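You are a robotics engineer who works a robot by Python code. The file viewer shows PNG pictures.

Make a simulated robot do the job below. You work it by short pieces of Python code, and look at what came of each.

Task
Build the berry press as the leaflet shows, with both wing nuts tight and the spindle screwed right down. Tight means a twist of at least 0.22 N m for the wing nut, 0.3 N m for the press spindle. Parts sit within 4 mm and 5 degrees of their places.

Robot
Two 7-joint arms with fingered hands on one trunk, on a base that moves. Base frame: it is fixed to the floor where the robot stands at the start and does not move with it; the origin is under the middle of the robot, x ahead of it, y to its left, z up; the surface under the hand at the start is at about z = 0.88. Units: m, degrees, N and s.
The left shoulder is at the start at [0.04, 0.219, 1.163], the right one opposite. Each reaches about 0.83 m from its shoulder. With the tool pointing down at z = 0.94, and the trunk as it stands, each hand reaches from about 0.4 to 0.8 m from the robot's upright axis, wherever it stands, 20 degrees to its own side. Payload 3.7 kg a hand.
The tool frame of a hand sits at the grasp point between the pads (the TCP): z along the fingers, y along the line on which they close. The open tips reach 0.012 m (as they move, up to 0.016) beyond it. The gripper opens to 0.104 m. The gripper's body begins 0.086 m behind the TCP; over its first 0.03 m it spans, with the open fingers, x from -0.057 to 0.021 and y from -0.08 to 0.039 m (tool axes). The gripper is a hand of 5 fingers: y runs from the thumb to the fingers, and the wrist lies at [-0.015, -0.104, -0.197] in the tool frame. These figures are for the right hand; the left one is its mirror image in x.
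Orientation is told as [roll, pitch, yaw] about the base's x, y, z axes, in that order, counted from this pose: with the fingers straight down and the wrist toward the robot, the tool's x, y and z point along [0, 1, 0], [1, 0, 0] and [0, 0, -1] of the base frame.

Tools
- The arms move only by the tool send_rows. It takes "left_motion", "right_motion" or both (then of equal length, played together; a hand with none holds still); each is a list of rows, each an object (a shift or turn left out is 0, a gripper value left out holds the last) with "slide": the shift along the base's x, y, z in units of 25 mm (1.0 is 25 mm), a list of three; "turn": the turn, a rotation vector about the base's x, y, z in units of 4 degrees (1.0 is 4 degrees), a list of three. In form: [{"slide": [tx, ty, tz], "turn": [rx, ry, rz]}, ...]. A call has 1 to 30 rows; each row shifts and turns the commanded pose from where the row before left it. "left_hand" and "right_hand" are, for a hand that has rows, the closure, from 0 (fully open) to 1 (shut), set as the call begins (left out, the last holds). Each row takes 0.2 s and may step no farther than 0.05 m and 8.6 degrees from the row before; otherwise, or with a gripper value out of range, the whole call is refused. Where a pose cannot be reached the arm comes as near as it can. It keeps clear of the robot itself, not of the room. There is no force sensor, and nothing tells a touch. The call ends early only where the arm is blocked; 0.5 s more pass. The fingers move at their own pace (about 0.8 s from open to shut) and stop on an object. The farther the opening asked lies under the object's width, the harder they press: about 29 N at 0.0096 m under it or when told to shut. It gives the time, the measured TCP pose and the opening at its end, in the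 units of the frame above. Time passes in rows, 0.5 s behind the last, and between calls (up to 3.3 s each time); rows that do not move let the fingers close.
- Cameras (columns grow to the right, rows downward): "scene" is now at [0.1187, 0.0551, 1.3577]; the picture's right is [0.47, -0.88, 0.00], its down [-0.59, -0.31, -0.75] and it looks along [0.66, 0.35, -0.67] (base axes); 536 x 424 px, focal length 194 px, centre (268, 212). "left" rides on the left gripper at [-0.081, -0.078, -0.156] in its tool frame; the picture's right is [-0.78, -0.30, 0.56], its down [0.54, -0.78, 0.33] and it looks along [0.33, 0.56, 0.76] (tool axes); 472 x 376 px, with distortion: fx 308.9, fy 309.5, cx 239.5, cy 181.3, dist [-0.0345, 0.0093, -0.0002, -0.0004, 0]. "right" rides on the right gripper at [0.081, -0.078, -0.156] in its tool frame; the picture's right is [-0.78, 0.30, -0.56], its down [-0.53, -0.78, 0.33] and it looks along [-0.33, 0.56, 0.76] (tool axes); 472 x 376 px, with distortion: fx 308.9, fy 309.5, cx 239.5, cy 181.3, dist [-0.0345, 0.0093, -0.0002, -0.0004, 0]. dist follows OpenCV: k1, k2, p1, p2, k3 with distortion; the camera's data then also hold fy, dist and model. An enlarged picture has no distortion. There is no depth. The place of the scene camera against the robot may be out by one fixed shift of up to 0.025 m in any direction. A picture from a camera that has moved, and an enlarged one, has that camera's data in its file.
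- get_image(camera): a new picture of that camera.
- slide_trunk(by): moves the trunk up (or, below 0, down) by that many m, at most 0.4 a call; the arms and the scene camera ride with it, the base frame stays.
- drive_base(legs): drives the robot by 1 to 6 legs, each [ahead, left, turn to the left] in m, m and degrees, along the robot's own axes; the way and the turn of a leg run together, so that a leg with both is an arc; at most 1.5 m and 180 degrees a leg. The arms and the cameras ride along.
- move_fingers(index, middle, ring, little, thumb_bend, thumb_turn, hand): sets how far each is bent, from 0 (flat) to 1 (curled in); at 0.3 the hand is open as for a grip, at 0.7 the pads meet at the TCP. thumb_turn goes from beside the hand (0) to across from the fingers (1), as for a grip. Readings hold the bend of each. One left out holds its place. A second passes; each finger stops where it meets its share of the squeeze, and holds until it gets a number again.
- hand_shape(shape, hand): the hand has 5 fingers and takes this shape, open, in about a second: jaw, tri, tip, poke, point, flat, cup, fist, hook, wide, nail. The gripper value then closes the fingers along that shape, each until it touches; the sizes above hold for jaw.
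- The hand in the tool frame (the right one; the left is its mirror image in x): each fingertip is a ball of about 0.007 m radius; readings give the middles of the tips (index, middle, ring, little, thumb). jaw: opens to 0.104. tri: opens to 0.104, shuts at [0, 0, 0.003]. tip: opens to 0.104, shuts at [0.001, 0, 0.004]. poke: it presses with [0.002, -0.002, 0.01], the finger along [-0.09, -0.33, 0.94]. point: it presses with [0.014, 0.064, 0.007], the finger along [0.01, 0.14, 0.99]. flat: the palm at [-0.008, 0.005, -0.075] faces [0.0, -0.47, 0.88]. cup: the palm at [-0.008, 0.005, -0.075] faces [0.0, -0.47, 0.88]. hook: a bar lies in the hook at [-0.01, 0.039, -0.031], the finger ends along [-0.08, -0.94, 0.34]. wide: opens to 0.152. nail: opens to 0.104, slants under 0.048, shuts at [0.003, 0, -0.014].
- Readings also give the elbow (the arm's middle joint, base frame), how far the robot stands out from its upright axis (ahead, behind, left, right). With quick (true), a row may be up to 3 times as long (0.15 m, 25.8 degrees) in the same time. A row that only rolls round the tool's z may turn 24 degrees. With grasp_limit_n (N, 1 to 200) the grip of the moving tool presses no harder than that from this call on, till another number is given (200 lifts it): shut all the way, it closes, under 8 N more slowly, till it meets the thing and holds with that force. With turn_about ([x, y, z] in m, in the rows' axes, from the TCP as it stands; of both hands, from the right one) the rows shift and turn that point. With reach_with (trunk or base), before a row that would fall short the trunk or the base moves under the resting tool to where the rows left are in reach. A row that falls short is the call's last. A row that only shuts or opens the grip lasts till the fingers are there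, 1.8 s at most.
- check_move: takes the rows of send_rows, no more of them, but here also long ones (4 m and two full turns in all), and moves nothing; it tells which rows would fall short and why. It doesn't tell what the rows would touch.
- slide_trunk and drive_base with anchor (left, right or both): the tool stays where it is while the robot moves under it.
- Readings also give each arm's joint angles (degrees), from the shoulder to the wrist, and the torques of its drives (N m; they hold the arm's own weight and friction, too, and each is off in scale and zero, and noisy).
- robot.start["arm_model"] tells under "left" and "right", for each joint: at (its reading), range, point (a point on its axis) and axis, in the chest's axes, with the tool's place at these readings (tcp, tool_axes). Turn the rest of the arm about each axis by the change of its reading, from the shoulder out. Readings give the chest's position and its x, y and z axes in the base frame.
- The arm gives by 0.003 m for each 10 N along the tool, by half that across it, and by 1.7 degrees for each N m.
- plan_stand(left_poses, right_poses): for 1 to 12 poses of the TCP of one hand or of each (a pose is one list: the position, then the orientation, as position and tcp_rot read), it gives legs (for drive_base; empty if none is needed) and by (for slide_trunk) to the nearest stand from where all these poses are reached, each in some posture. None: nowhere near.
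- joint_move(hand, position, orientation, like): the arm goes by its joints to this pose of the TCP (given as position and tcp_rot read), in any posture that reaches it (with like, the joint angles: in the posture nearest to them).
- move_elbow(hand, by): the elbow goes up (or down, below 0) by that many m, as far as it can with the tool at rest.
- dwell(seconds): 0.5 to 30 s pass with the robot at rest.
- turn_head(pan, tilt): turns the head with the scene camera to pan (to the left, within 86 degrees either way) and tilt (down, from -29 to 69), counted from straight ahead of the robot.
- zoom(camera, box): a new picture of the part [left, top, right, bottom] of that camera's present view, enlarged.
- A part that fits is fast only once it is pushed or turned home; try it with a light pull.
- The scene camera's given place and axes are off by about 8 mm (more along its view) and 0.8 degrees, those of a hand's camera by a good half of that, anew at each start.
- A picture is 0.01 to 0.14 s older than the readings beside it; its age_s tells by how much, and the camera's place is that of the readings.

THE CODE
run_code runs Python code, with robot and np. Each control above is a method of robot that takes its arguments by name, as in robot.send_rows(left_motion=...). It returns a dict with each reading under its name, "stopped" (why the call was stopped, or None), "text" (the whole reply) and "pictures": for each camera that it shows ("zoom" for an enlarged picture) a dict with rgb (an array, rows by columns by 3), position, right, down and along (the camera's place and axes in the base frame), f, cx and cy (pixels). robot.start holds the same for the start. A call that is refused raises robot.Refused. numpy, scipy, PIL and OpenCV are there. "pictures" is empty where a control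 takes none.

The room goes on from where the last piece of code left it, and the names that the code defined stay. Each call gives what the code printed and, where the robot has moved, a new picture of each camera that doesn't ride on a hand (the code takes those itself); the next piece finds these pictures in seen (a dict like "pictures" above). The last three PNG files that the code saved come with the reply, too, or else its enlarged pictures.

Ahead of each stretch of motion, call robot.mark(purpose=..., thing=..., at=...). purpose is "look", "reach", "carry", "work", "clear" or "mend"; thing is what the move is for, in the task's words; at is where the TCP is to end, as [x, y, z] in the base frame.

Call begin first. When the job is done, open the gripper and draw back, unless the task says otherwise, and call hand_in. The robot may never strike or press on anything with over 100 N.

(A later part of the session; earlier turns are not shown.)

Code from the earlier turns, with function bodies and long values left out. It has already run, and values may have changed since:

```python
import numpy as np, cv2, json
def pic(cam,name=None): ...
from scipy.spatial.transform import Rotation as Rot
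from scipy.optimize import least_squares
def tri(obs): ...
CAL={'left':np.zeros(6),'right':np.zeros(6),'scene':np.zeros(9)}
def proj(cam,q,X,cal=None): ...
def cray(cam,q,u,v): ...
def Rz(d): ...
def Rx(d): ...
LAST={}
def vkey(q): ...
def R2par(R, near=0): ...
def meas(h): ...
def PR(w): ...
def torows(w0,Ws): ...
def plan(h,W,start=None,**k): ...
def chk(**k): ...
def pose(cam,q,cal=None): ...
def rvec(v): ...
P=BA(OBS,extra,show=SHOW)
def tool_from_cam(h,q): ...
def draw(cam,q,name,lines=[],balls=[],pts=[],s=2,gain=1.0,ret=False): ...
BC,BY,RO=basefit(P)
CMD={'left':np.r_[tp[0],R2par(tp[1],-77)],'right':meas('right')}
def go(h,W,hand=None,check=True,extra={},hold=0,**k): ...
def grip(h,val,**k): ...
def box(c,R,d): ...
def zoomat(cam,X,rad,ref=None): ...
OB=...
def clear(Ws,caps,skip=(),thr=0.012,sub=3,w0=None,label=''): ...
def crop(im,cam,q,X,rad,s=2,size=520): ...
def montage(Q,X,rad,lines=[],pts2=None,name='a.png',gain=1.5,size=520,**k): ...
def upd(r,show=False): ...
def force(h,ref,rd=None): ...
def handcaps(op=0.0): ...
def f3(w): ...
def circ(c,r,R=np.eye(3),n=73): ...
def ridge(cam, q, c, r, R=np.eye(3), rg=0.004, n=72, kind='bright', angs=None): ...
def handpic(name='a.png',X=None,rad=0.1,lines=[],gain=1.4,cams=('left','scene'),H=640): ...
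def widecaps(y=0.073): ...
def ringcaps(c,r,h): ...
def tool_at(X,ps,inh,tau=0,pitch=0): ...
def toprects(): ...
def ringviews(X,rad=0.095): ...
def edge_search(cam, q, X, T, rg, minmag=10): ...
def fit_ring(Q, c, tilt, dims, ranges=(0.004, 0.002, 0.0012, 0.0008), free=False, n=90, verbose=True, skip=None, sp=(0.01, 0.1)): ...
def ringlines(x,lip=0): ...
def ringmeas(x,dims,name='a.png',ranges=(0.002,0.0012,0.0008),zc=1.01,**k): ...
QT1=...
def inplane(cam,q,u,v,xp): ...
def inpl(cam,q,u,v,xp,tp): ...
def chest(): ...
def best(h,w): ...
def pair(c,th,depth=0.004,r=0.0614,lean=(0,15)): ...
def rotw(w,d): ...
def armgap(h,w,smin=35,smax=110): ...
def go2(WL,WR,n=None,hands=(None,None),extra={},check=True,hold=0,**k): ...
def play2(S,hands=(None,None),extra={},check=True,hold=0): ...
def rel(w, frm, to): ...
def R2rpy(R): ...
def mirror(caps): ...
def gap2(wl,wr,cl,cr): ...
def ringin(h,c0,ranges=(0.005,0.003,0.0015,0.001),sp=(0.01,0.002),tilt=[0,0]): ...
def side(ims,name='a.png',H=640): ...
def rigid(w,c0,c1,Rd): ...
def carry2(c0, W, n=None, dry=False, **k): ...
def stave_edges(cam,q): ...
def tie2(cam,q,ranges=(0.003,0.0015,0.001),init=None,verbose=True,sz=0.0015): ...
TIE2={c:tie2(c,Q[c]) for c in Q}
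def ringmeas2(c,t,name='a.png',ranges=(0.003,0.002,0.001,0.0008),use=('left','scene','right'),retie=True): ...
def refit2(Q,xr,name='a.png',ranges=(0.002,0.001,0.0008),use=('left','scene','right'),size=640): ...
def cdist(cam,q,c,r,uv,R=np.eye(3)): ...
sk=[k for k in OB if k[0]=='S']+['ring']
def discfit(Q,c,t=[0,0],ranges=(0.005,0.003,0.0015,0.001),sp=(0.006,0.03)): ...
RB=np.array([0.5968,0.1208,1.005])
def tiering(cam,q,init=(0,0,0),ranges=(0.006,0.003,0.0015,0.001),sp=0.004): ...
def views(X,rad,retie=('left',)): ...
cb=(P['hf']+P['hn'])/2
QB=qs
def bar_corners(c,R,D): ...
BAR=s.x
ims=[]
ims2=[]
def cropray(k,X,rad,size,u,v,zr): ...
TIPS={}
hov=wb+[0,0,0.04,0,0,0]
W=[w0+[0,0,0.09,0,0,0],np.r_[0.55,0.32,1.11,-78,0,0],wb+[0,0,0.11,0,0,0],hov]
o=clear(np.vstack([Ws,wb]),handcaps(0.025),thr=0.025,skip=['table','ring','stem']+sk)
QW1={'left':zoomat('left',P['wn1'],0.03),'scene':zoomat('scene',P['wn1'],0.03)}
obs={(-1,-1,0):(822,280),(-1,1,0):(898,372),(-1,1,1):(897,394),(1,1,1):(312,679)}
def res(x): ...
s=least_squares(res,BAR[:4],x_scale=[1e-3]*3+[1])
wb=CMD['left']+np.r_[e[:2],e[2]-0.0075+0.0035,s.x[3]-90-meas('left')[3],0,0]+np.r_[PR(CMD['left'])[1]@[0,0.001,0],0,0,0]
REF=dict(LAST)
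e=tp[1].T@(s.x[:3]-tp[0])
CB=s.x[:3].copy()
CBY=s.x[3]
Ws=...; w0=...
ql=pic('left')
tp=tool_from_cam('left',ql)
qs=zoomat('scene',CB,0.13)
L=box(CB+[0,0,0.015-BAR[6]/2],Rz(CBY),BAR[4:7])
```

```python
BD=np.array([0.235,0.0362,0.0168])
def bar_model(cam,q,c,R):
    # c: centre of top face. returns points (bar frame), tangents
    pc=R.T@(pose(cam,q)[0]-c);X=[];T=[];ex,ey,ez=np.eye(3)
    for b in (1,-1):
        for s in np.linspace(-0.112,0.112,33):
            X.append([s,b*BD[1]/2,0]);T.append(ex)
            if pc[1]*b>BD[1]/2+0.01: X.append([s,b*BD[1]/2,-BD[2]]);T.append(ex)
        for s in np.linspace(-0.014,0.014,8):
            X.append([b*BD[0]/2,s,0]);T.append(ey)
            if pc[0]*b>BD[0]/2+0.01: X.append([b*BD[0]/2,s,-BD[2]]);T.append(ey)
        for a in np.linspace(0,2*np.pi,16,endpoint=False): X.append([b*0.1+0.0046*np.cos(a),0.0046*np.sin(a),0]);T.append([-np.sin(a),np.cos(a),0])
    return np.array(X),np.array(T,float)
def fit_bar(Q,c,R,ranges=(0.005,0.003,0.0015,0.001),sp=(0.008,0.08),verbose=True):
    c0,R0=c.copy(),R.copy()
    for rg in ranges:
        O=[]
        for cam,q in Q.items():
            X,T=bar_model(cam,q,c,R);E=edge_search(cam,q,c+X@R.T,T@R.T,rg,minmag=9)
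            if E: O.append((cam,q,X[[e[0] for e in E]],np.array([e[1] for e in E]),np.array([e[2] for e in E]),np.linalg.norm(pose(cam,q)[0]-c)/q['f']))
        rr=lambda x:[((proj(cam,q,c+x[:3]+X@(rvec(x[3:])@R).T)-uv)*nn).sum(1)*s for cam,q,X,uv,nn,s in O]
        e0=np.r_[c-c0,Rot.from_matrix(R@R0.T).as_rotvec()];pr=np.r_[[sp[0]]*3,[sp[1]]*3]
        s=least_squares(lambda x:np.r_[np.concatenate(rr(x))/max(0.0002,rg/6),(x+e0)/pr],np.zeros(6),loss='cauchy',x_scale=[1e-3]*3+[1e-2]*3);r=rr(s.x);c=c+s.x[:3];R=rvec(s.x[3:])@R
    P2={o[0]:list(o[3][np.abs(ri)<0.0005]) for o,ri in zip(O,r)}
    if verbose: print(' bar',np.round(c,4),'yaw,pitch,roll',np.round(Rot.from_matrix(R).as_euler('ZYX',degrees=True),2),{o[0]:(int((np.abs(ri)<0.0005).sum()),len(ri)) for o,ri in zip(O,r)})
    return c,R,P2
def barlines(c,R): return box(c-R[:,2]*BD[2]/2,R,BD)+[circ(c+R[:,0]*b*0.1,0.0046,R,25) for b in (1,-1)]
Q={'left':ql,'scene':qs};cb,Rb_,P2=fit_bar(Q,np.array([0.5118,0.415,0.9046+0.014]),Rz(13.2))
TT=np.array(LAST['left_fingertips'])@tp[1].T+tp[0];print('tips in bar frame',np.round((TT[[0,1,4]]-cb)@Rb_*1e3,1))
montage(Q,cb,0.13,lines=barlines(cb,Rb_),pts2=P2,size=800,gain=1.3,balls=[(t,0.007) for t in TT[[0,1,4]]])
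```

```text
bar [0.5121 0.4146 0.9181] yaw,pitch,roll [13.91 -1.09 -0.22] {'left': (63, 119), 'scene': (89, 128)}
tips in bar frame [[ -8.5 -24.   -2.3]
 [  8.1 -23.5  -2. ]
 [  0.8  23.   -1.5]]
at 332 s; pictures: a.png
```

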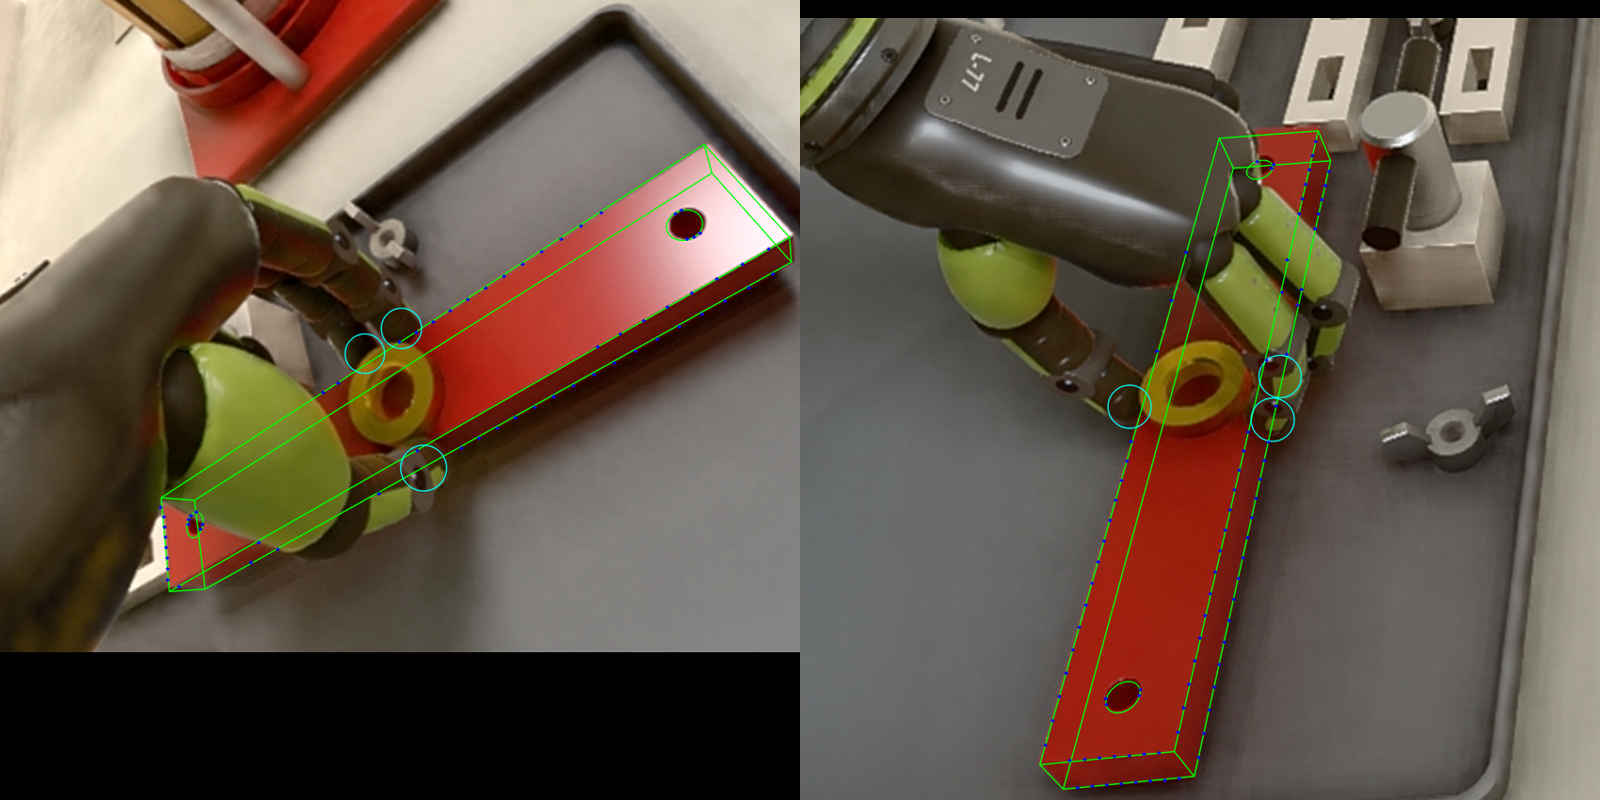

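```python
robot.mark(purpose='mend',thing='crossbar',at=f3(CMD['left']-[0,0,0.0205,0,0,0]))
w0=CMD['left'].copy();Ws=[w0-[0,0,dz,0,0,0] for dz in (0.005,0.010,0.013,0.0145)];upd(robot.send_rows(left_motion=torows(w0,Ws)));CMD['left']=Ws[-1]
w0=CMD['left'].copy();Ws=[w0-[0,0,dz,0,0,0] for dz in (0,0.0005,0.004,0.0062)];upd(robot.send_rows(left_motion=torows(w0,Ws),left_hand=0.55));CMD['left']=Ws[-1];REF=dict(LAST)
grip('left',1.0,grasp_limit_n=18)
robot.mark(purpose='carry',thing='crossbar',at=f3(np.r_[BC[:2],1.06]))
w0=CMD['left'].copy();Ws=[w0+[0,0,dz,0,0,0] for dz in (0.002,0.006,0.012,0.018,0.022)];upd(robot.send_rows(left_motion=torows(w0,Ws)));CMD['left']=Ws[-1];print(force('left',REF))
ql=pic('left');tp=tool_from_cam('left',ql);qs=zoomat('scene',CB,0.13);CAL[vkey(qs)]=np.r_[TIE2['scene'],0,0,0]
Q={'left':ql,'scene':qs};cb,Rb_,P2=fit_bar(Q,np.array([0.512,0.4146,0.9046+0.021]),Rz(13.7))
TT=np.array(LAST['left_fingertips'])@tp[1].T+tp[0];print('tips in bar frame',np.round((TT[[0,1,4]]-cb)@Rb_*1e3,1))
montage(Q,cb,0.13,lines=barlines(cb,Rb_),pts2=P2,size=800,gain=1.3,balls=[(t,0.007) for t in TT[[0,1,4]]])
```

```text
t 336.1 open 0.0307 tips [[-0.0078, 0.0235, 0.0035], [0.0087, 0.0226, 0.0029], [0.0252, -0.0069, -0.0598], [0.036, -0.0069, -0.0653], [-0.0003, -0.023, 0.0028]] err [-4.5 -0.3 -0.7 -0.1 -0.3 -0.1]
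[-0.3245  0.5608  5.3048]
 bar [0.5133 0.4148 0.9267] yaw,pitch,roll [13.6  -0.19  0.91] {'left': (93, 117), 'scene': (78, 132)}
tips in bar frame [[ -8.  -23.7  -7.7]
 [  8.6 -23.1  -7.1]
 [  0.4  22.6  -7.8]]
at 338 s; pictures: scene, a.png
```

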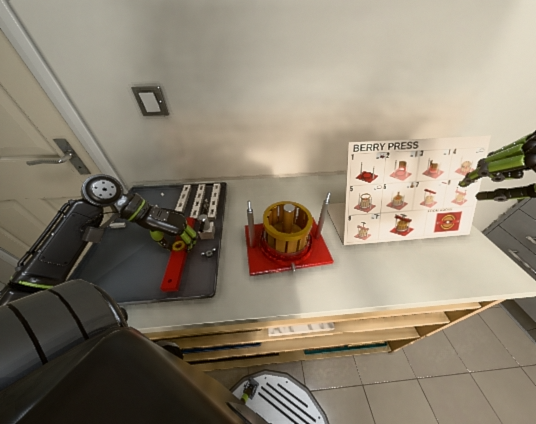

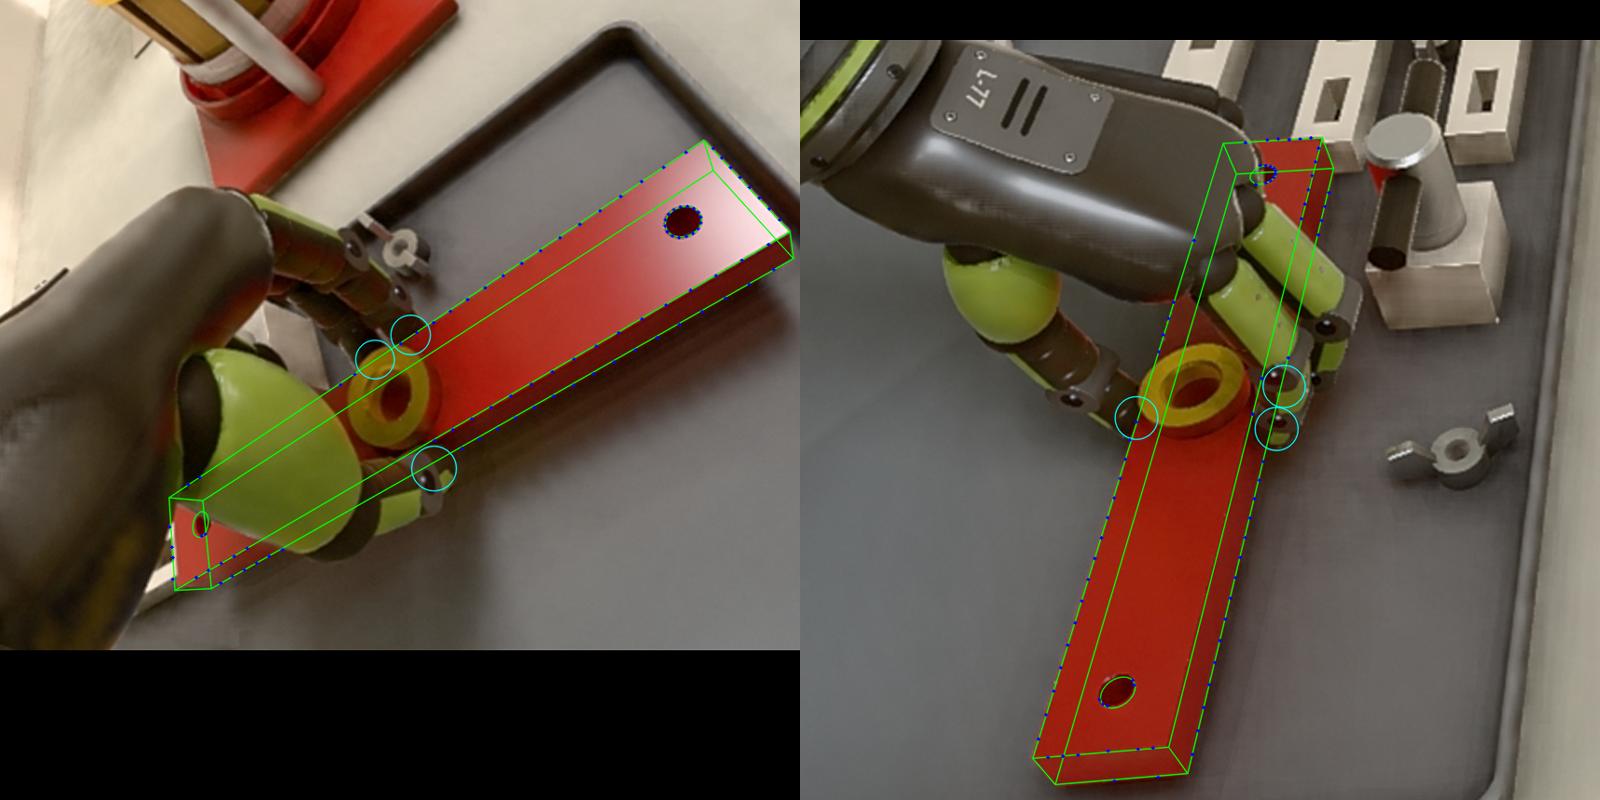

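```python
BIN=(tp[1].T@(cb-tp[0]),tp[1].T@Rb_)
RM=(TIPS['L']+TIPS['R'])/2;RYAW=np.degrees(np.arctan2(*(TIPS['R']-TIPS['L'])[[1,0]]));print(RYAW)
def tool_for_obj(c,R,inh,psi):
    Rt=R@inh[1].T;return np.r_[c-Rt@inh[0],R2par(Rt,psi)]
w1=tool_for_obj(RM+[0,0,BD[2]+0.010],Rz(RYAW),BIN,-162)+[0.0015,0.0005,0.001,0.2,0.4,0.2];print(w1)
w0=CMD['left'].copy()
W=[w0+[0,0,0.13,0,0,0],np.r_[0.56,0.30,1.135,-110,0,0],w1+[0,0,0.035,0,0,0],w1]
rows,Ws=plan('left',W,start=w0,rad=[0.05,0.08,0.02],v=0.032,w=6,ease=(2,4));print(len(rows))
bc=[(tuple(BIN[0]+BIN[1]@[-0.1175,y,z]),tuple(BIN[0]+BIN[1]@[0.1175,y,z]),0.001) for y in (-0.018,0,0.018) for z in (0,-0.017)]
o1=clear(Ws,bc,w0=w0,thr=0.03,skip=['table']);o2=clear(Ws,handcaps(0.014),w0=w0,thr=0.03,skip=['table']);print(chk(left_motion=rows[:30])[:24],armgap('left',w1,50))
if min([v[0] for v in list(o1.values())+list(o2.values())]+[99])>6:
    go('left',W,rad=[0.05,0.08,0.02],v=0.032,w=6,ease=(2,4))
    def barviews(c,R,ranges=(0.004,0.002,0.001,0.001),name='a.png'):
        Q={k:zoomat(k,RM+[0,0,0.0],0.135) for k in ('scene','right')}
        for k in Q: CAL[vkey(Q[k])]=np.r_[TIE2[k],0,0,0]
        c,R,P2=fit_bar(Q,c,R,ranges=ranges)
        for n,b in (('L',-1),('R',1)): print(' hole',n,'minus tip',np.round((c+R@[b*0.1,0,-BD[2]]-TIPS[n])*1e3,1))
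        montage(Q,RM,0.13,lines=barlines(c,R)+[(circ(TIPS[n],0.004),(0,255,255)) for n in TIPS],pts2=P2,size=900,gain=1.3,name=name);return c,R,Q
    cb,Rb_,Q=barviews(RM+[0,0,BD[2]+0.010],Rz(RYAW))
```

```text
-72.4020010143848
[   0.5984    0.12      1.1011 -163.1959    0.5613    1.2388]
22
 near (mm,row,part): {'rodL': (11.4, 22.0, 3.0), 'rodR': (10.0, 22.0, 3.0), 'rackA': (25.3, 0.0, 5.0), 'rackB': (15.6, 0.0, 1.0), 'block': (24.7, 0.0, 1.0)}
 near (mm,row,part): {'handle': (24.6, 0.0, 3.0), 'wn1': (29.1, 0.0, 2.0)}
every row is in reach
le (13, (0.123, 'rodL', 76))
left 22 rows t 342.2 at [   0.5965    0.1172    1.1007 -163.2988   -0.1       0.7   ] err mm/deg [-1.9 -2.8 -0.4 -0.1 -0.7 -0.5] open 0.0298 
   q [-61.1, 144.8, 58.0, 74.5, 151.6, -96.7, -110.4] el [0.507, 0.361, 1.3235] tq [17.05, 1.83, 6.21, -2.54, 1.17, -0.3, 0.1]
 bar [0.5961 0.1179 1.107 ] yaw,pitch,roll [-71.96   0.76  -0.98] {'scene': (120, 138), 'right': (58, 139)}
 hole L minus tip [-2.2 -1.9 13.4]
 hole R minus tip [-0.7 -1.8 11.1]
at 342 s; pictures: scene, a.png
```

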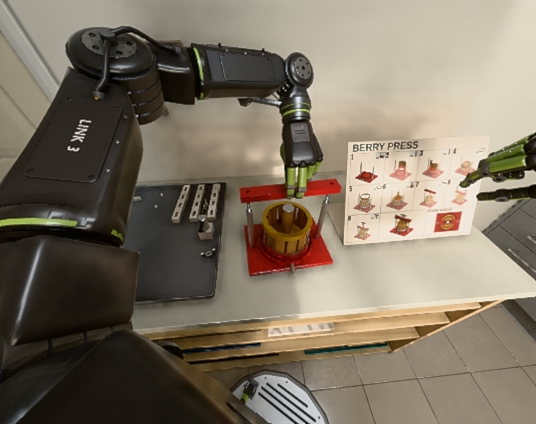

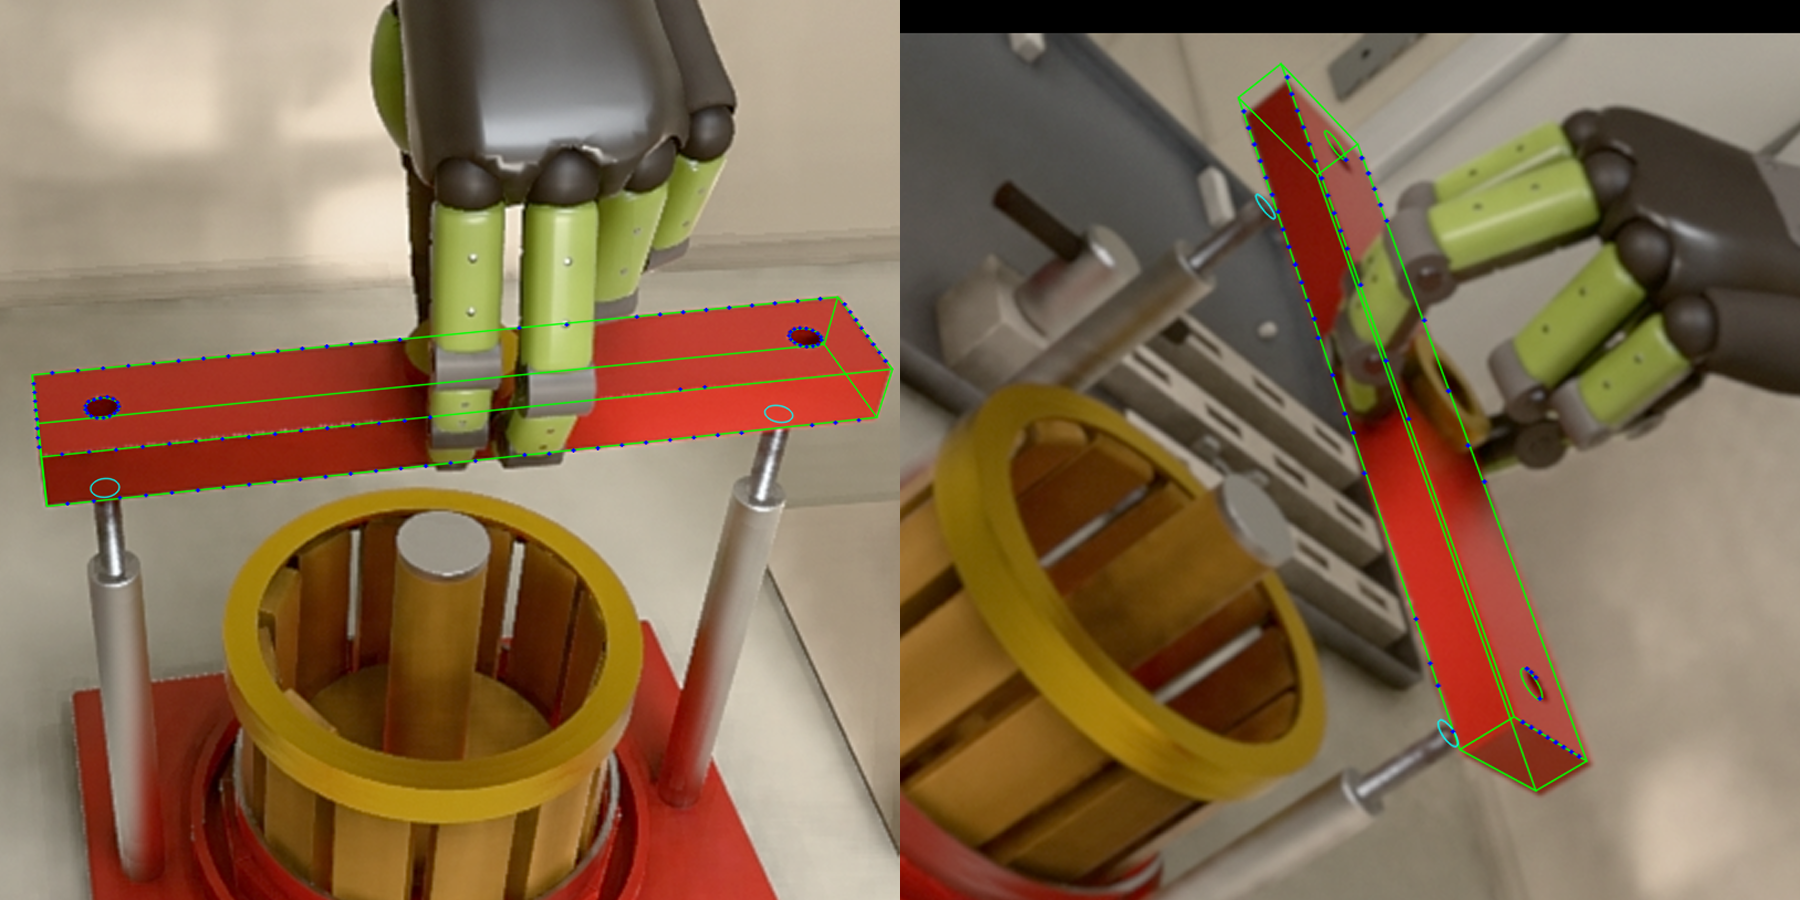

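```python
def uncrop(k,q,X,rad,size,u,v):
    p,R=pose(k,q);c=proj(k,q,X)[0];r=rad*q['f']/((X-p)@R[:,2]);return np.array([c[0]+(u%size-size/2)/(size/2)*r,c[1]+(v-size/2)/(size/2)*r])
L_,W_,H_=BD[0]/2,BD[1]/2,BD[2]
pts=[('right',(-L_,-W_,0),(1287,80)),('right',(-L_,-W_,-H_),(1243,112)),('right',(-0.1,0,0),(1341,158)),('right',(0.1,0,0),(1532,685)),('right',(L_,-W_,0),(1513,718)),('right',(L_,W_,0),(1587,762)),('right',(L_,W_,-H_),(1536,792)),
     ('scene',(-0.1,0,0),(101,407)),('scene',(0.1,0,0),(805,337)),('scene',(-L_,W_,0),(33,376)),('scene',(L_,W_,0),(837,297)),('scene',(-L_,-W_,-H_),(47,506)),('scene',(L_,-W_,-H_),(876,417)),('scene',(L_,-W_,0),(892,370))]
s=least_squares(lambda x:np.concatenate([proj(k,Q[k],cb+x[:3]+rvec(x[3:])@Rb_@X)[0]-uncrop(k,Q[k],RM,0.13,900,*uv) for k,X,uv in pts]),np.zeros(6),x_scale=[1e-3]*3+[1e-2]*3);print(np.round(s.fun,1))
cb,Rb_,Q=barviews(cb+s.x[:3],rvec(s.x[3:])@Rb_,ranges=(0.0012,0.0008,0.0008))
ql=pic('left');draw('left',ql,'b.png',lines=barlines(cb,Rb_)+[(circ(P['shL'],0.008),(0,255,255)),(circ(RB,0.0668),(0,255,255))],gain=1.2)
```

```text
[-1.1 -0.5 -0.5  0.1 -1.3  0.4 -0.1  0.3  0.5 -0.6 -0.   0.4  0.   0.4  0.1 -0.1  0.1  0.4  0.2 -0.9  0.5  0.1 -0.3 -1.1 -0.   0.1 -0.5 -0.5]
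 bar [0.5959 0.1179 1.1071] yaw,pitch,roll [-71.84   0.83  -1.07] {'scene': (124, 137), 'right': (58, 138)}
 hole L minus tip [-2.6 -2.  13.6]
 hole R minus tip [-0.6 -1.7 11.1]
at 342 s; pictures: a.png, b.png
```

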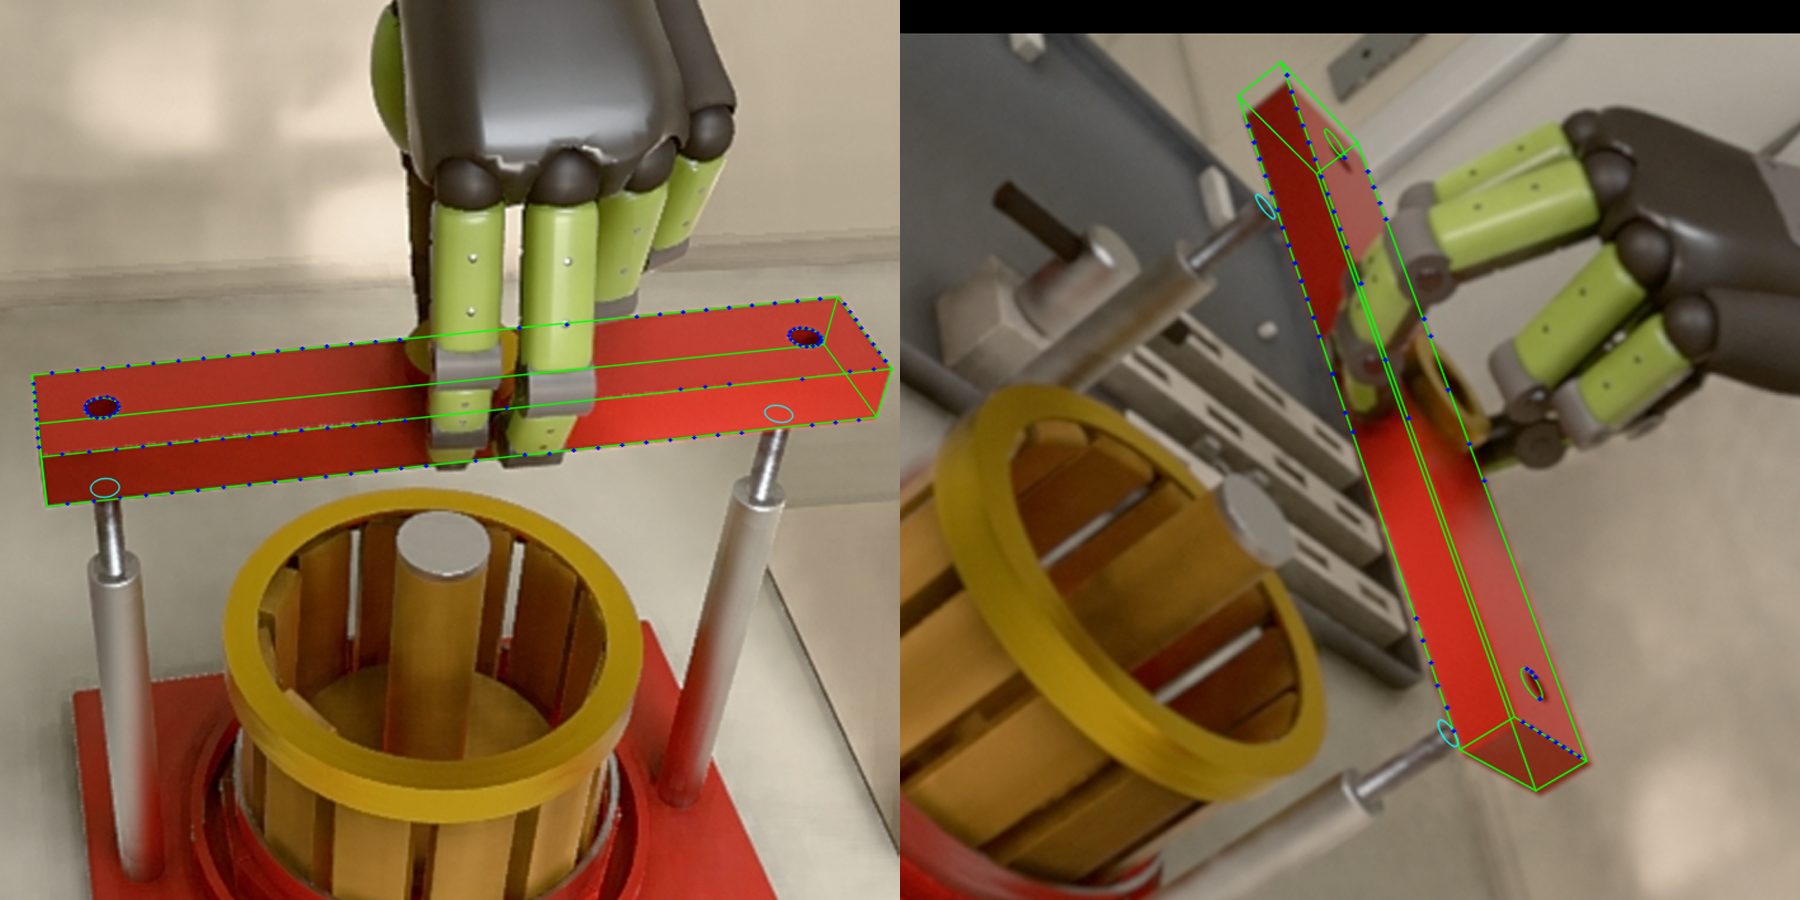

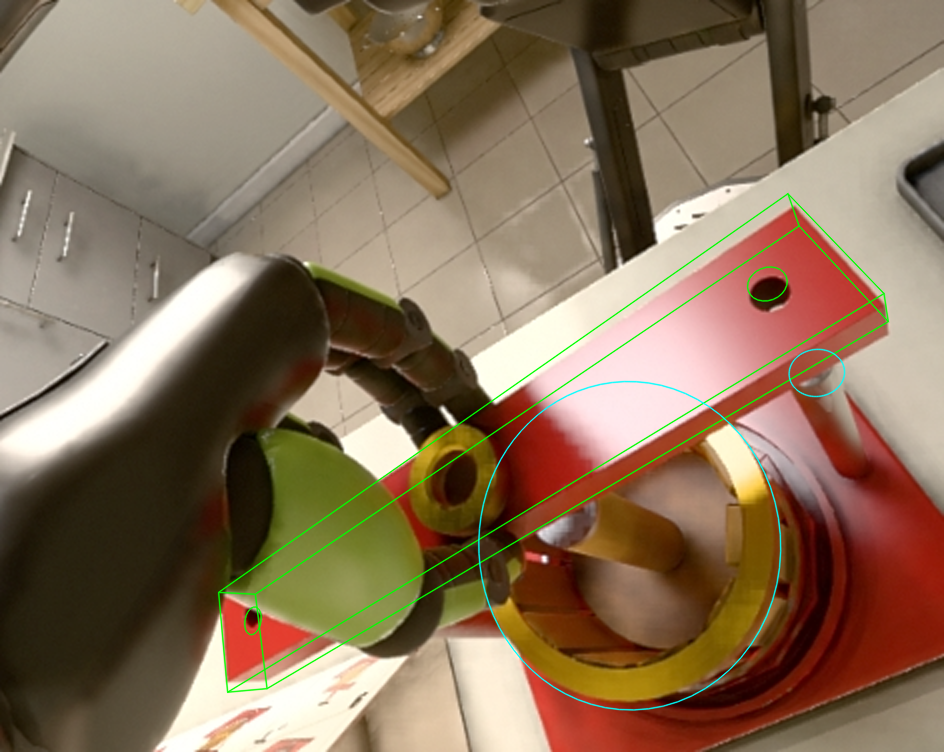

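```python
cp,Rp=cb,Rb_
s=least_squares(lambda x:np.concatenate([proj(k,Q[k],cb+x[:3]+rvec(x[3:])@Rb_@X)[0]-uncrop(k,Q[k],RM,0.13,900,*uv) for k,X,uv in pts]),np.zeros(6),x_scale=[1e-3]*3+[1e-2]*3)
cp,Rp=cb+s.x[:3],rvec(s.x[3:])@Rb_
def holes(c,R):
    print('  yaw,pitch,roll',np.round(Rot.from_matrix(R).as_euler('ZYX',degrees=True),2),{n:np.round((c+R@[b*0.1,0,-BD[2]]-TIPS[n])*1e3,1).tolist() for n,b in (('L',-1),('R',1))})
holes(cp,Rp)
qz=zoomat('left',np.r_[RM[:2]*0.55+TIPS['L'][:2]*0.45,1.05],0.11)
TIE2['left']=tiering('left',qz,np.array([-0.002,0.001,0.001]),ranges=(0.005,0.003,0.0015,0.001),sp=0.003)
ql=pic('left');print(vkey(ql)==vkey(qz))
Q3={'left':qz,**Q};c3,R3,P2=fit_bar(Q3,cp,Rp,ranges=(0.002,0.001,0.0008));holes(c3,R3)
montage(Q3,RM,0.13,lines=barlines(c3,R3)+[(circ(TIPS[n],0.004),(0,255,255)) for n in TIPS],pts2=P2,size=640,gain=1.3)
draw('left',qz,'b.png',lines=barlines(c3,R3)+[(circ(P['shL'],0.008),(0,255,255)),(circ(np.r_[TIPS['L'][:2],0.897],0.008),(0,255,255)),(circ(RB,0.0668),(0,255,255)),(circ(np.r_[BC[:2],1.0415],0.0142),(0,255,255))],gain=1.1)
```

```text
yaw,pitch,roll [-72.93   0.14  -1.3 ] {'L': [1.5, -0.8, 10.8], 'R': [-0.1, -1.7, 10.7]}
 ring [0.5918 0.1201 1.0041] tilt [ 0. -0.] dims [55.5 66.8 15. ] {'lob': (10, 15, -0.05), 'lit': (11, 15, 0.08), 'lot': (17, 28, -0.04)}
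 tie left [3.  1.7 1.9]
True
 bar [0.5977 0.1186 1.1061] yaw,pitch,roll [-72.9    0.05   1.  ] {'left': (99, 123), 'scene': (85, 138), 'right': (57, 148)}
  yaw,pitch,roll [-72.9    0.05   1.  ] {'L': [1.5, -0.8, 11.2], 'R': [0.0, -1.6, 11.4]}
at 342 s; pictures: a.png, b.png
```

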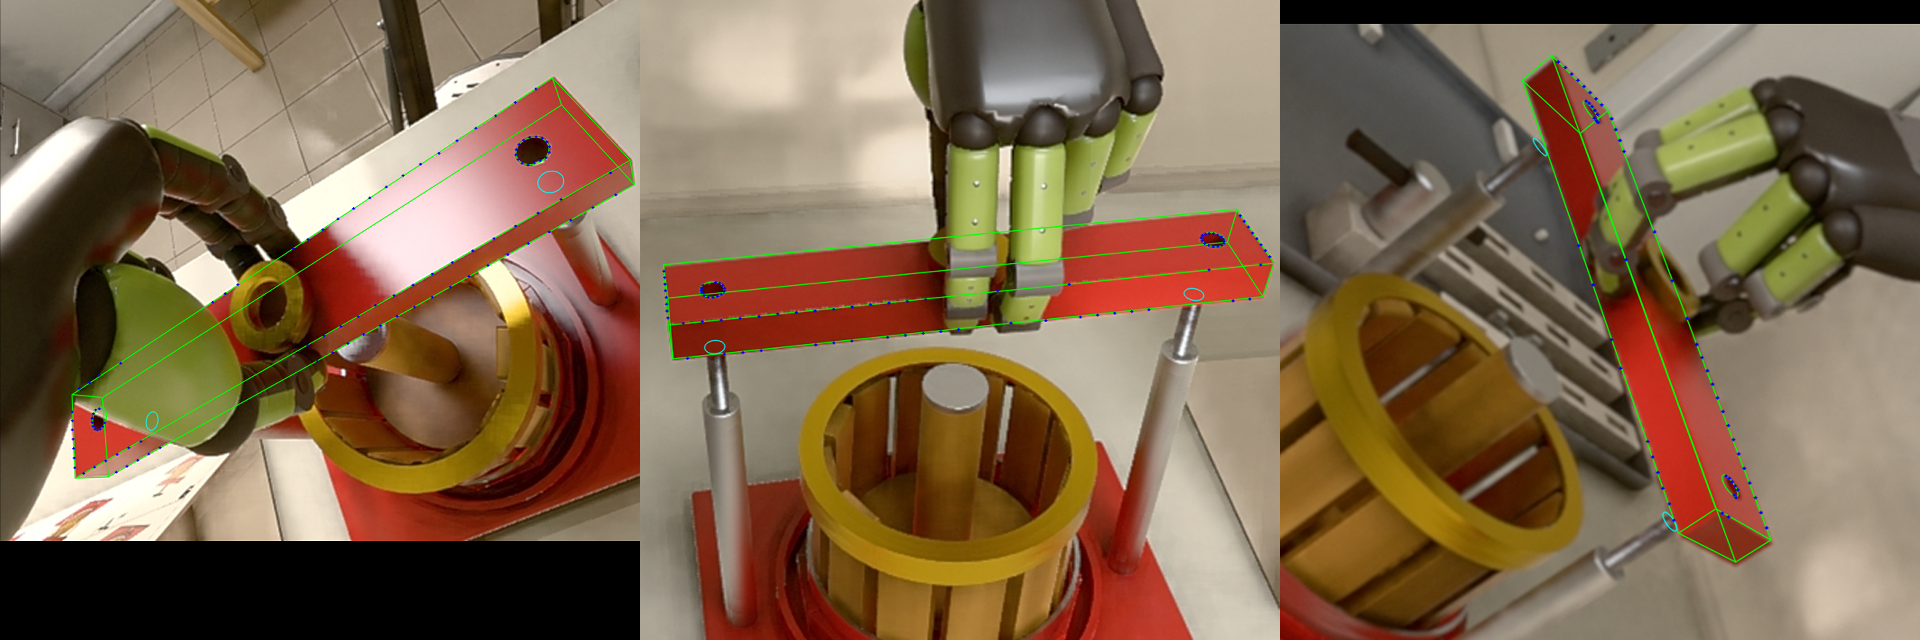

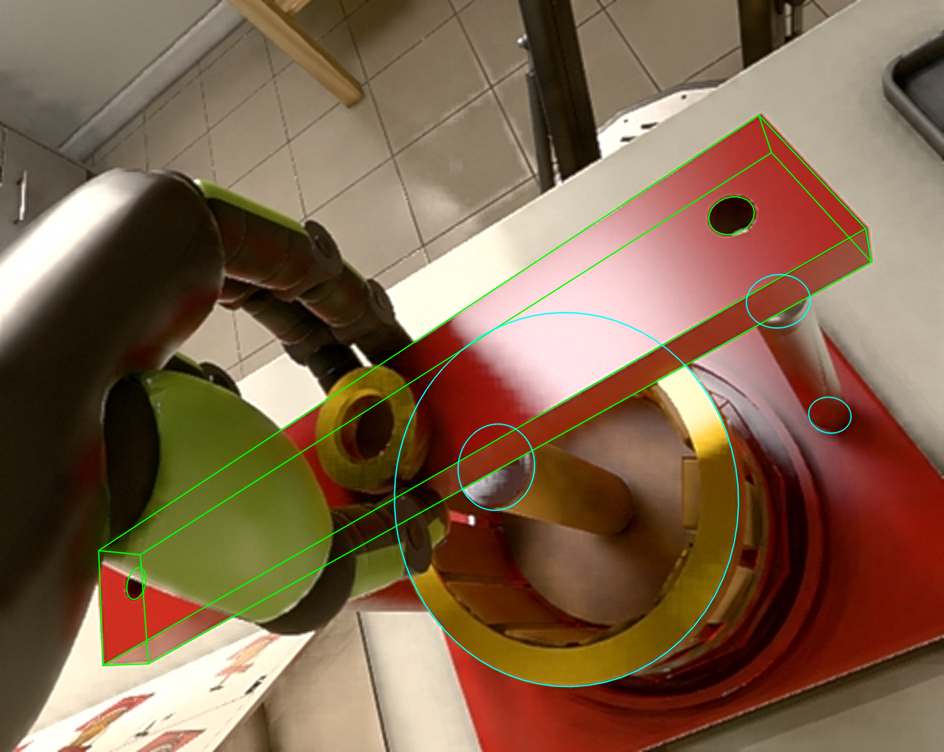

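```python
def bar_target(c,R,up):
    Rd=rvec([0,0,0])@Rz(RYAW);cd=RM+[0,0,BD[2]+up]
    dR=Rd@R.T;dv=Rot.from_matrix(dR).as_rotvec();ax=Rd[:,0];dv=dv-ax*(dv@ax)*0.6;dR=rvec(dv)
    cb_=c-R[:,2]*BD[2];p,Rt=PR(CMD['left']);return np.r_[RM+[0,0,up]+dR@(p-cb_),R2par(dR@Rt,CMD['left'][3])]
w=bar_target(c3,R3,0.003);print(np.round(w-CMD['left'],4))
go('left',[w],v=0.005,w=2,ease=(0,1),check=False)
def barviews(c,R,ranges=(0.002,0.0012,0.0008),name='a.png'):
    Q={'left':zoomat('left',np.r_[RM[:2]*0.55+TIPS['L'][:2]*0.45,1.05],0.11),**{k:zoomat(k,RM,0.135) for k in ('scene','right')}}
    TIE2['left']=tiering('left',Q['left'],TIE2['left'],ranges=(0.003,0.0015,0.001),sp=0.002)
    for k in ('scene','right'): CAL[vkey(Q[k])]=np.r_[TIE2[k],0,0,0]
    c,R,P2=fit_bar(Q,c,R,ranges=ranges);holes(c,R)
    montage(Q,RM,0.13,lines=barlines(c,R)+[(circ(TIPS[n],0.004),(0,255,255)) for n in TIPS],pts2=P2,size=640,gain=1.3,name=name);return c,R,Q
cb,Rb_,Q=barviews(RM+[0,0,BD[2]+0.003],Rz(RYAW))
```

```text
[-0.0007  0.0012 -0.0083  0.4927 -0.0526  0.4013]
left 3 rows t 343.3 at [   0.5955    0.1206    1.0926 -162.8045    0.1999    1.3   ] err mm/deg [-2.2 -0.6 -0.2 -0.1 -0.3 -0.3] open 0.0298 
   q [-61.9, 144.2, 57.7, 75.0, 151.6, -96.0, -110.4] el [0.5114, 0.3602, 1.3169] tq [16.57, 2.04, 5.9, -2.29, 1.24, -0.38, 0.11]
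 ring [0.5957 0.121  1.0047] tilt [-0.  0.] dims [55.5 66.8 15. ] {'lob': (13, 15, -0.26), 'lit': (14, 16, 0.07), 'lot': (15, 26, 0.05)}
 tie left [4.1 1.5 2.2]
 bar [0.5968 0.1202 1.0976] yaw,pitch,roll [-72.37   0.24  -0.3 ] {'left': (110, 118), 'scene': (115, 140), 'right': (29, 151)}
  yaw,pitch,roll [-72.37   0.24  -0.3 ] {'L': [-0.6, 0.6, 3.1], 'R': [-0.4, 0.2, 2.6]}
at 343 s; pictures: scene, a.png
```

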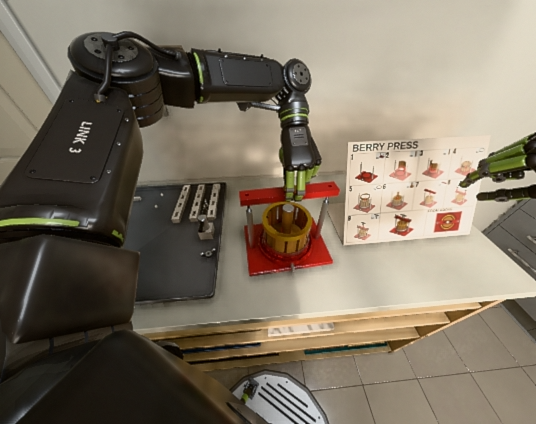

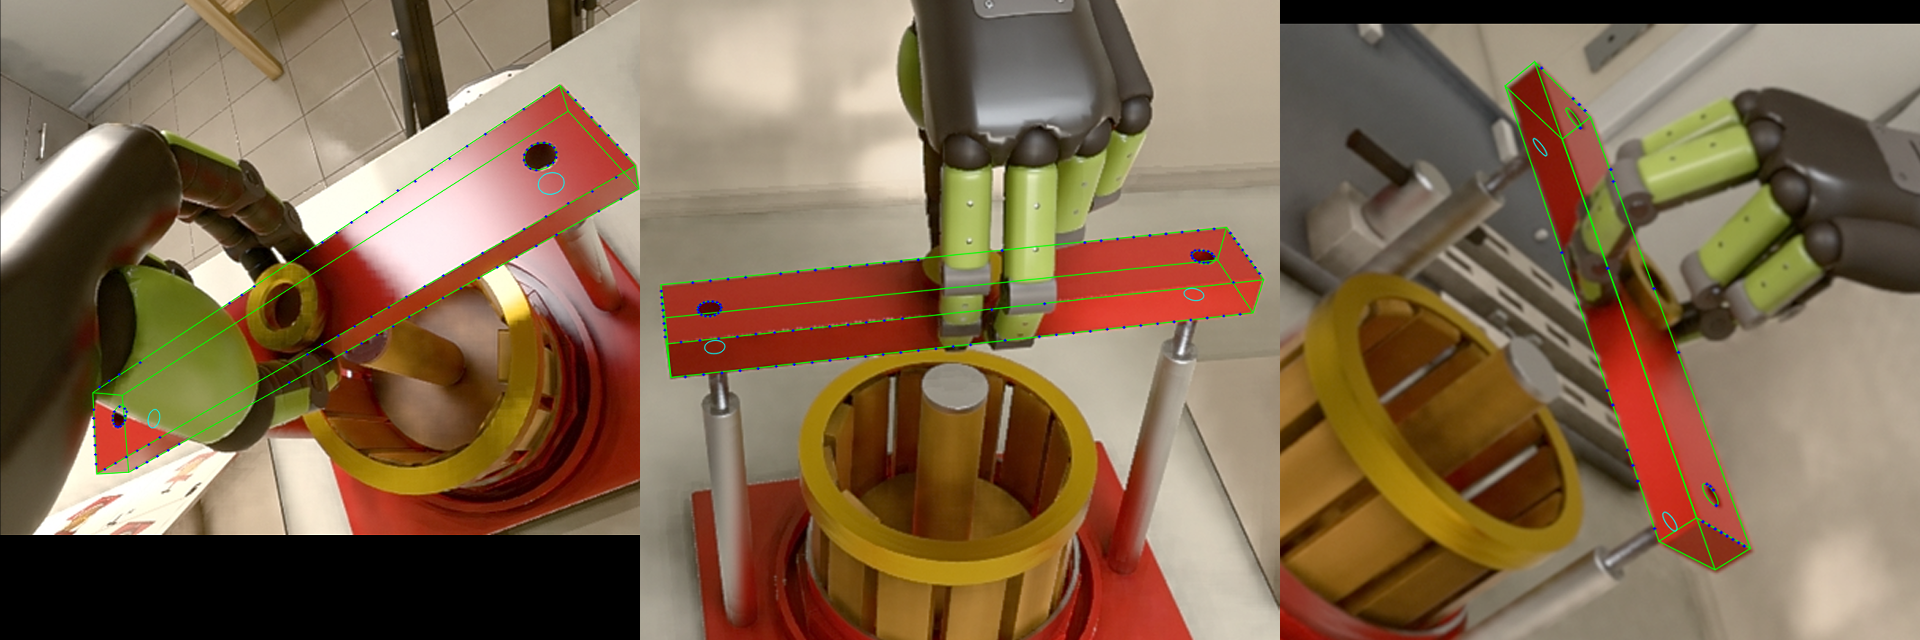

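```python
print(CMD, meas('left'))
```

```text
{'left': array([   0.5977,    0.1212,    1.0928, -162.7032,    0.5087,    1.64  ]), 'right': array([ 0.545, -0.195,  1.17 , 66.   , 18.   , 28.   ])} [   0.5955    0.1206    1.0926 -162.8045    0.1999    1.3   ]
at 343 s; pictures: none, as the robot has not moved
```

```python
print(CMD['left'], meas('left'))
print([k for k in LAST.keys()])
```

```text
[   0.5977    0.1212    1.0928 -162.7032    0.5087    1.64  ] [   0.5955    0.1206    1.0926 -162.8045    0.1999    1.3   ]
['stopped', 'text', 'clock', 'left_position', 'left_tcp_rot', 'left_opening', 'left_shape', 'left_bend', 'left_fingertips', 'left_joint angles', 'left_joint torques', 'left_elbow', 'right_position', 'right_tcp_rot', 'right_opening', 'right_shape', 'right_bend', 'right_fingertips', 'right_joint angles', 'right_joint torques', 'right_elbow', 'trunk travel left (down, up)', 'robot x, y, heading', 'stands out', 'chest position', 'chest axes', 'head pan, tilt', "left joints allow a turn about the tool's z of", "right joints allow a turn about the tool's z of"]
at 343 s; pictures: none, as the robot has not moved
```

```python
ref=dict(LAST)
w0=CMD['left'].copy()
w1=w0+[0.0005,-0.0004,-0.0015,0,0,0]; w2=w0+[0.0005,-0.0004,-0.008,0,0,0]
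robot.mark(purpose='carry',thing='crossbar',at=f3(w2+[0,0,-0.026,0,0,0]))
go('left',[w1,w2],v=0.002,rad=0.001,ease=(0,0))
print('F',np.round(force('left',ref),1), LAST['left_fingertips'])
cb,Rb_,Q=barviews(RM+[0,0,BD[2]-0.005],Rz(RYAW))
```

```text
left 5 rows t 345.1 at [   0.5944    0.1195    1.0846 -162.7      -0.        1.4   ] err mm/deg [-3.8 -1.3 -0.2  0.  -0.5 -0.2] open 0.0294 
   q [-62.7, 144.2, 57.5, 75.2, 151.2, -95.2, -110.8] el [0.5116, 0.3596, 1.3159] tq [16.13, 1.56, 6.12, -2.05, 0.98, -0.28, 0.08]
F [ 0.7  0.1 -0.9] [[-0.0076, 0.0228, 0.004], [0.0098, 0.0224, 0.0024], [0.025, -0.005, -0.0655], [0.0375, -0.0058, -0.0687], [-0.0003, -0.023, 0.0028]]
 ring [0.5975 0.12   1.0053] tilt [-0.01  0.  ] dims [55.5 66.8 15. ] {'lob': (12, 16, -0.05), 'lit': (14, 17, 0.1), 'lot': (13, 21, -0.01)}
 tie left [3.4 2.3 1.9]
 bar [0.5973 0.1201 1.09  ] yaw,pitch,roll [-72.34   0.36  -0.68] {'left': (93, 123), 'scene': (91, 135), 'right': (48, 150)}
  yaw,pitch,roll [-72.34   0.36  -0.68] {'L': [-0.2, 0.4, -4.3], 'R': [0.1, 0.1, -5.1]}
at 345 s; pictures: scene, a.png
```

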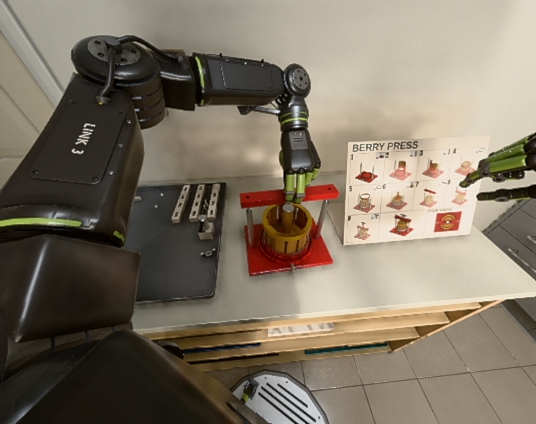

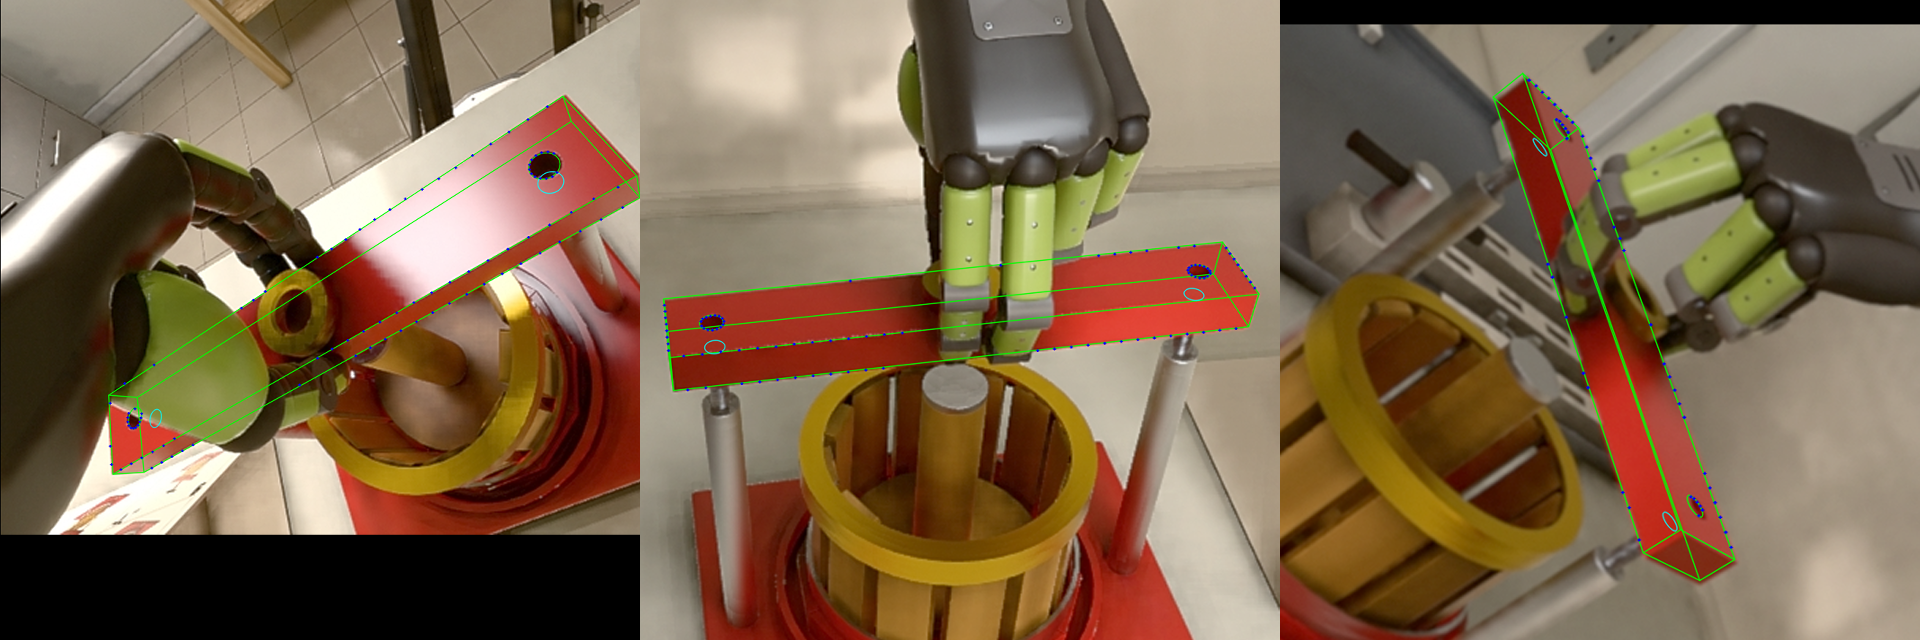

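```python
w0=CMD['left'].copy()
w2=w0+[0.0001,-0.0002,-0.0258,0,0,0]
robot.mark(purpose='carry',thing='crossbar',at=f3(w2))
go('left',[w2],v=0.004,ease=(1,2))
print('F',np.round(force('left',ref),1), LAST['left_fingertips'])
cb,Rb_,Q=barviews(RM+[0,0,BD[2]-0.0305],Rz(RYAW))
```

```text
left 8 rows t 347.0 at [   0.5961    0.1193    1.0606 -162.7      -0.        1.3   ] err mm/deg [-2.2 -1.3  1.6  0.  -0.5 -0.3] open 0.0295 
   q [-64.9, 143.8, 57.0, 76.3, 149.9, -92.5, -111.9] el [0.5157, 0.3607, 1.3053] tq [14.27, 1.8, 4.82, -1.53, 0.55, -0.2, 0.01]
F [ 0.2  0.6 -5.5] [[-0.0093, 0.022, 0.0042], [0.0098, 0.0224, 0.0024], [0.025, -0.005, -0.0655], [0.0375, -0.0058, -0.0687], [-0.0003, -0.023, 0.0028]]
 ring [0.5976 0.1223 1.0058] tilt [0.   0.01] dims [55.5 66.8 15. ] {'lob': (14, 16, -0.22), 'lit': (12, 17, 0.12), 'lot': (29, 38, 0.01)}
 tie left [2.6 0.8 1.1]
 bar [0.5974 0.12   1.0652] yaw,pitch,roll [-72.43   0.02  -0.58] {'left': (99, 124), 'scene': (99, 133), 'right': (25, 139)}
  yaw,pitch,roll [-72.43   0.02  -0.58] {'L': [0.1, 0.3, -29.7], 'R': [0.1, -0.1, -29.4]}
at 347 s; pictures: scene, a.png
```

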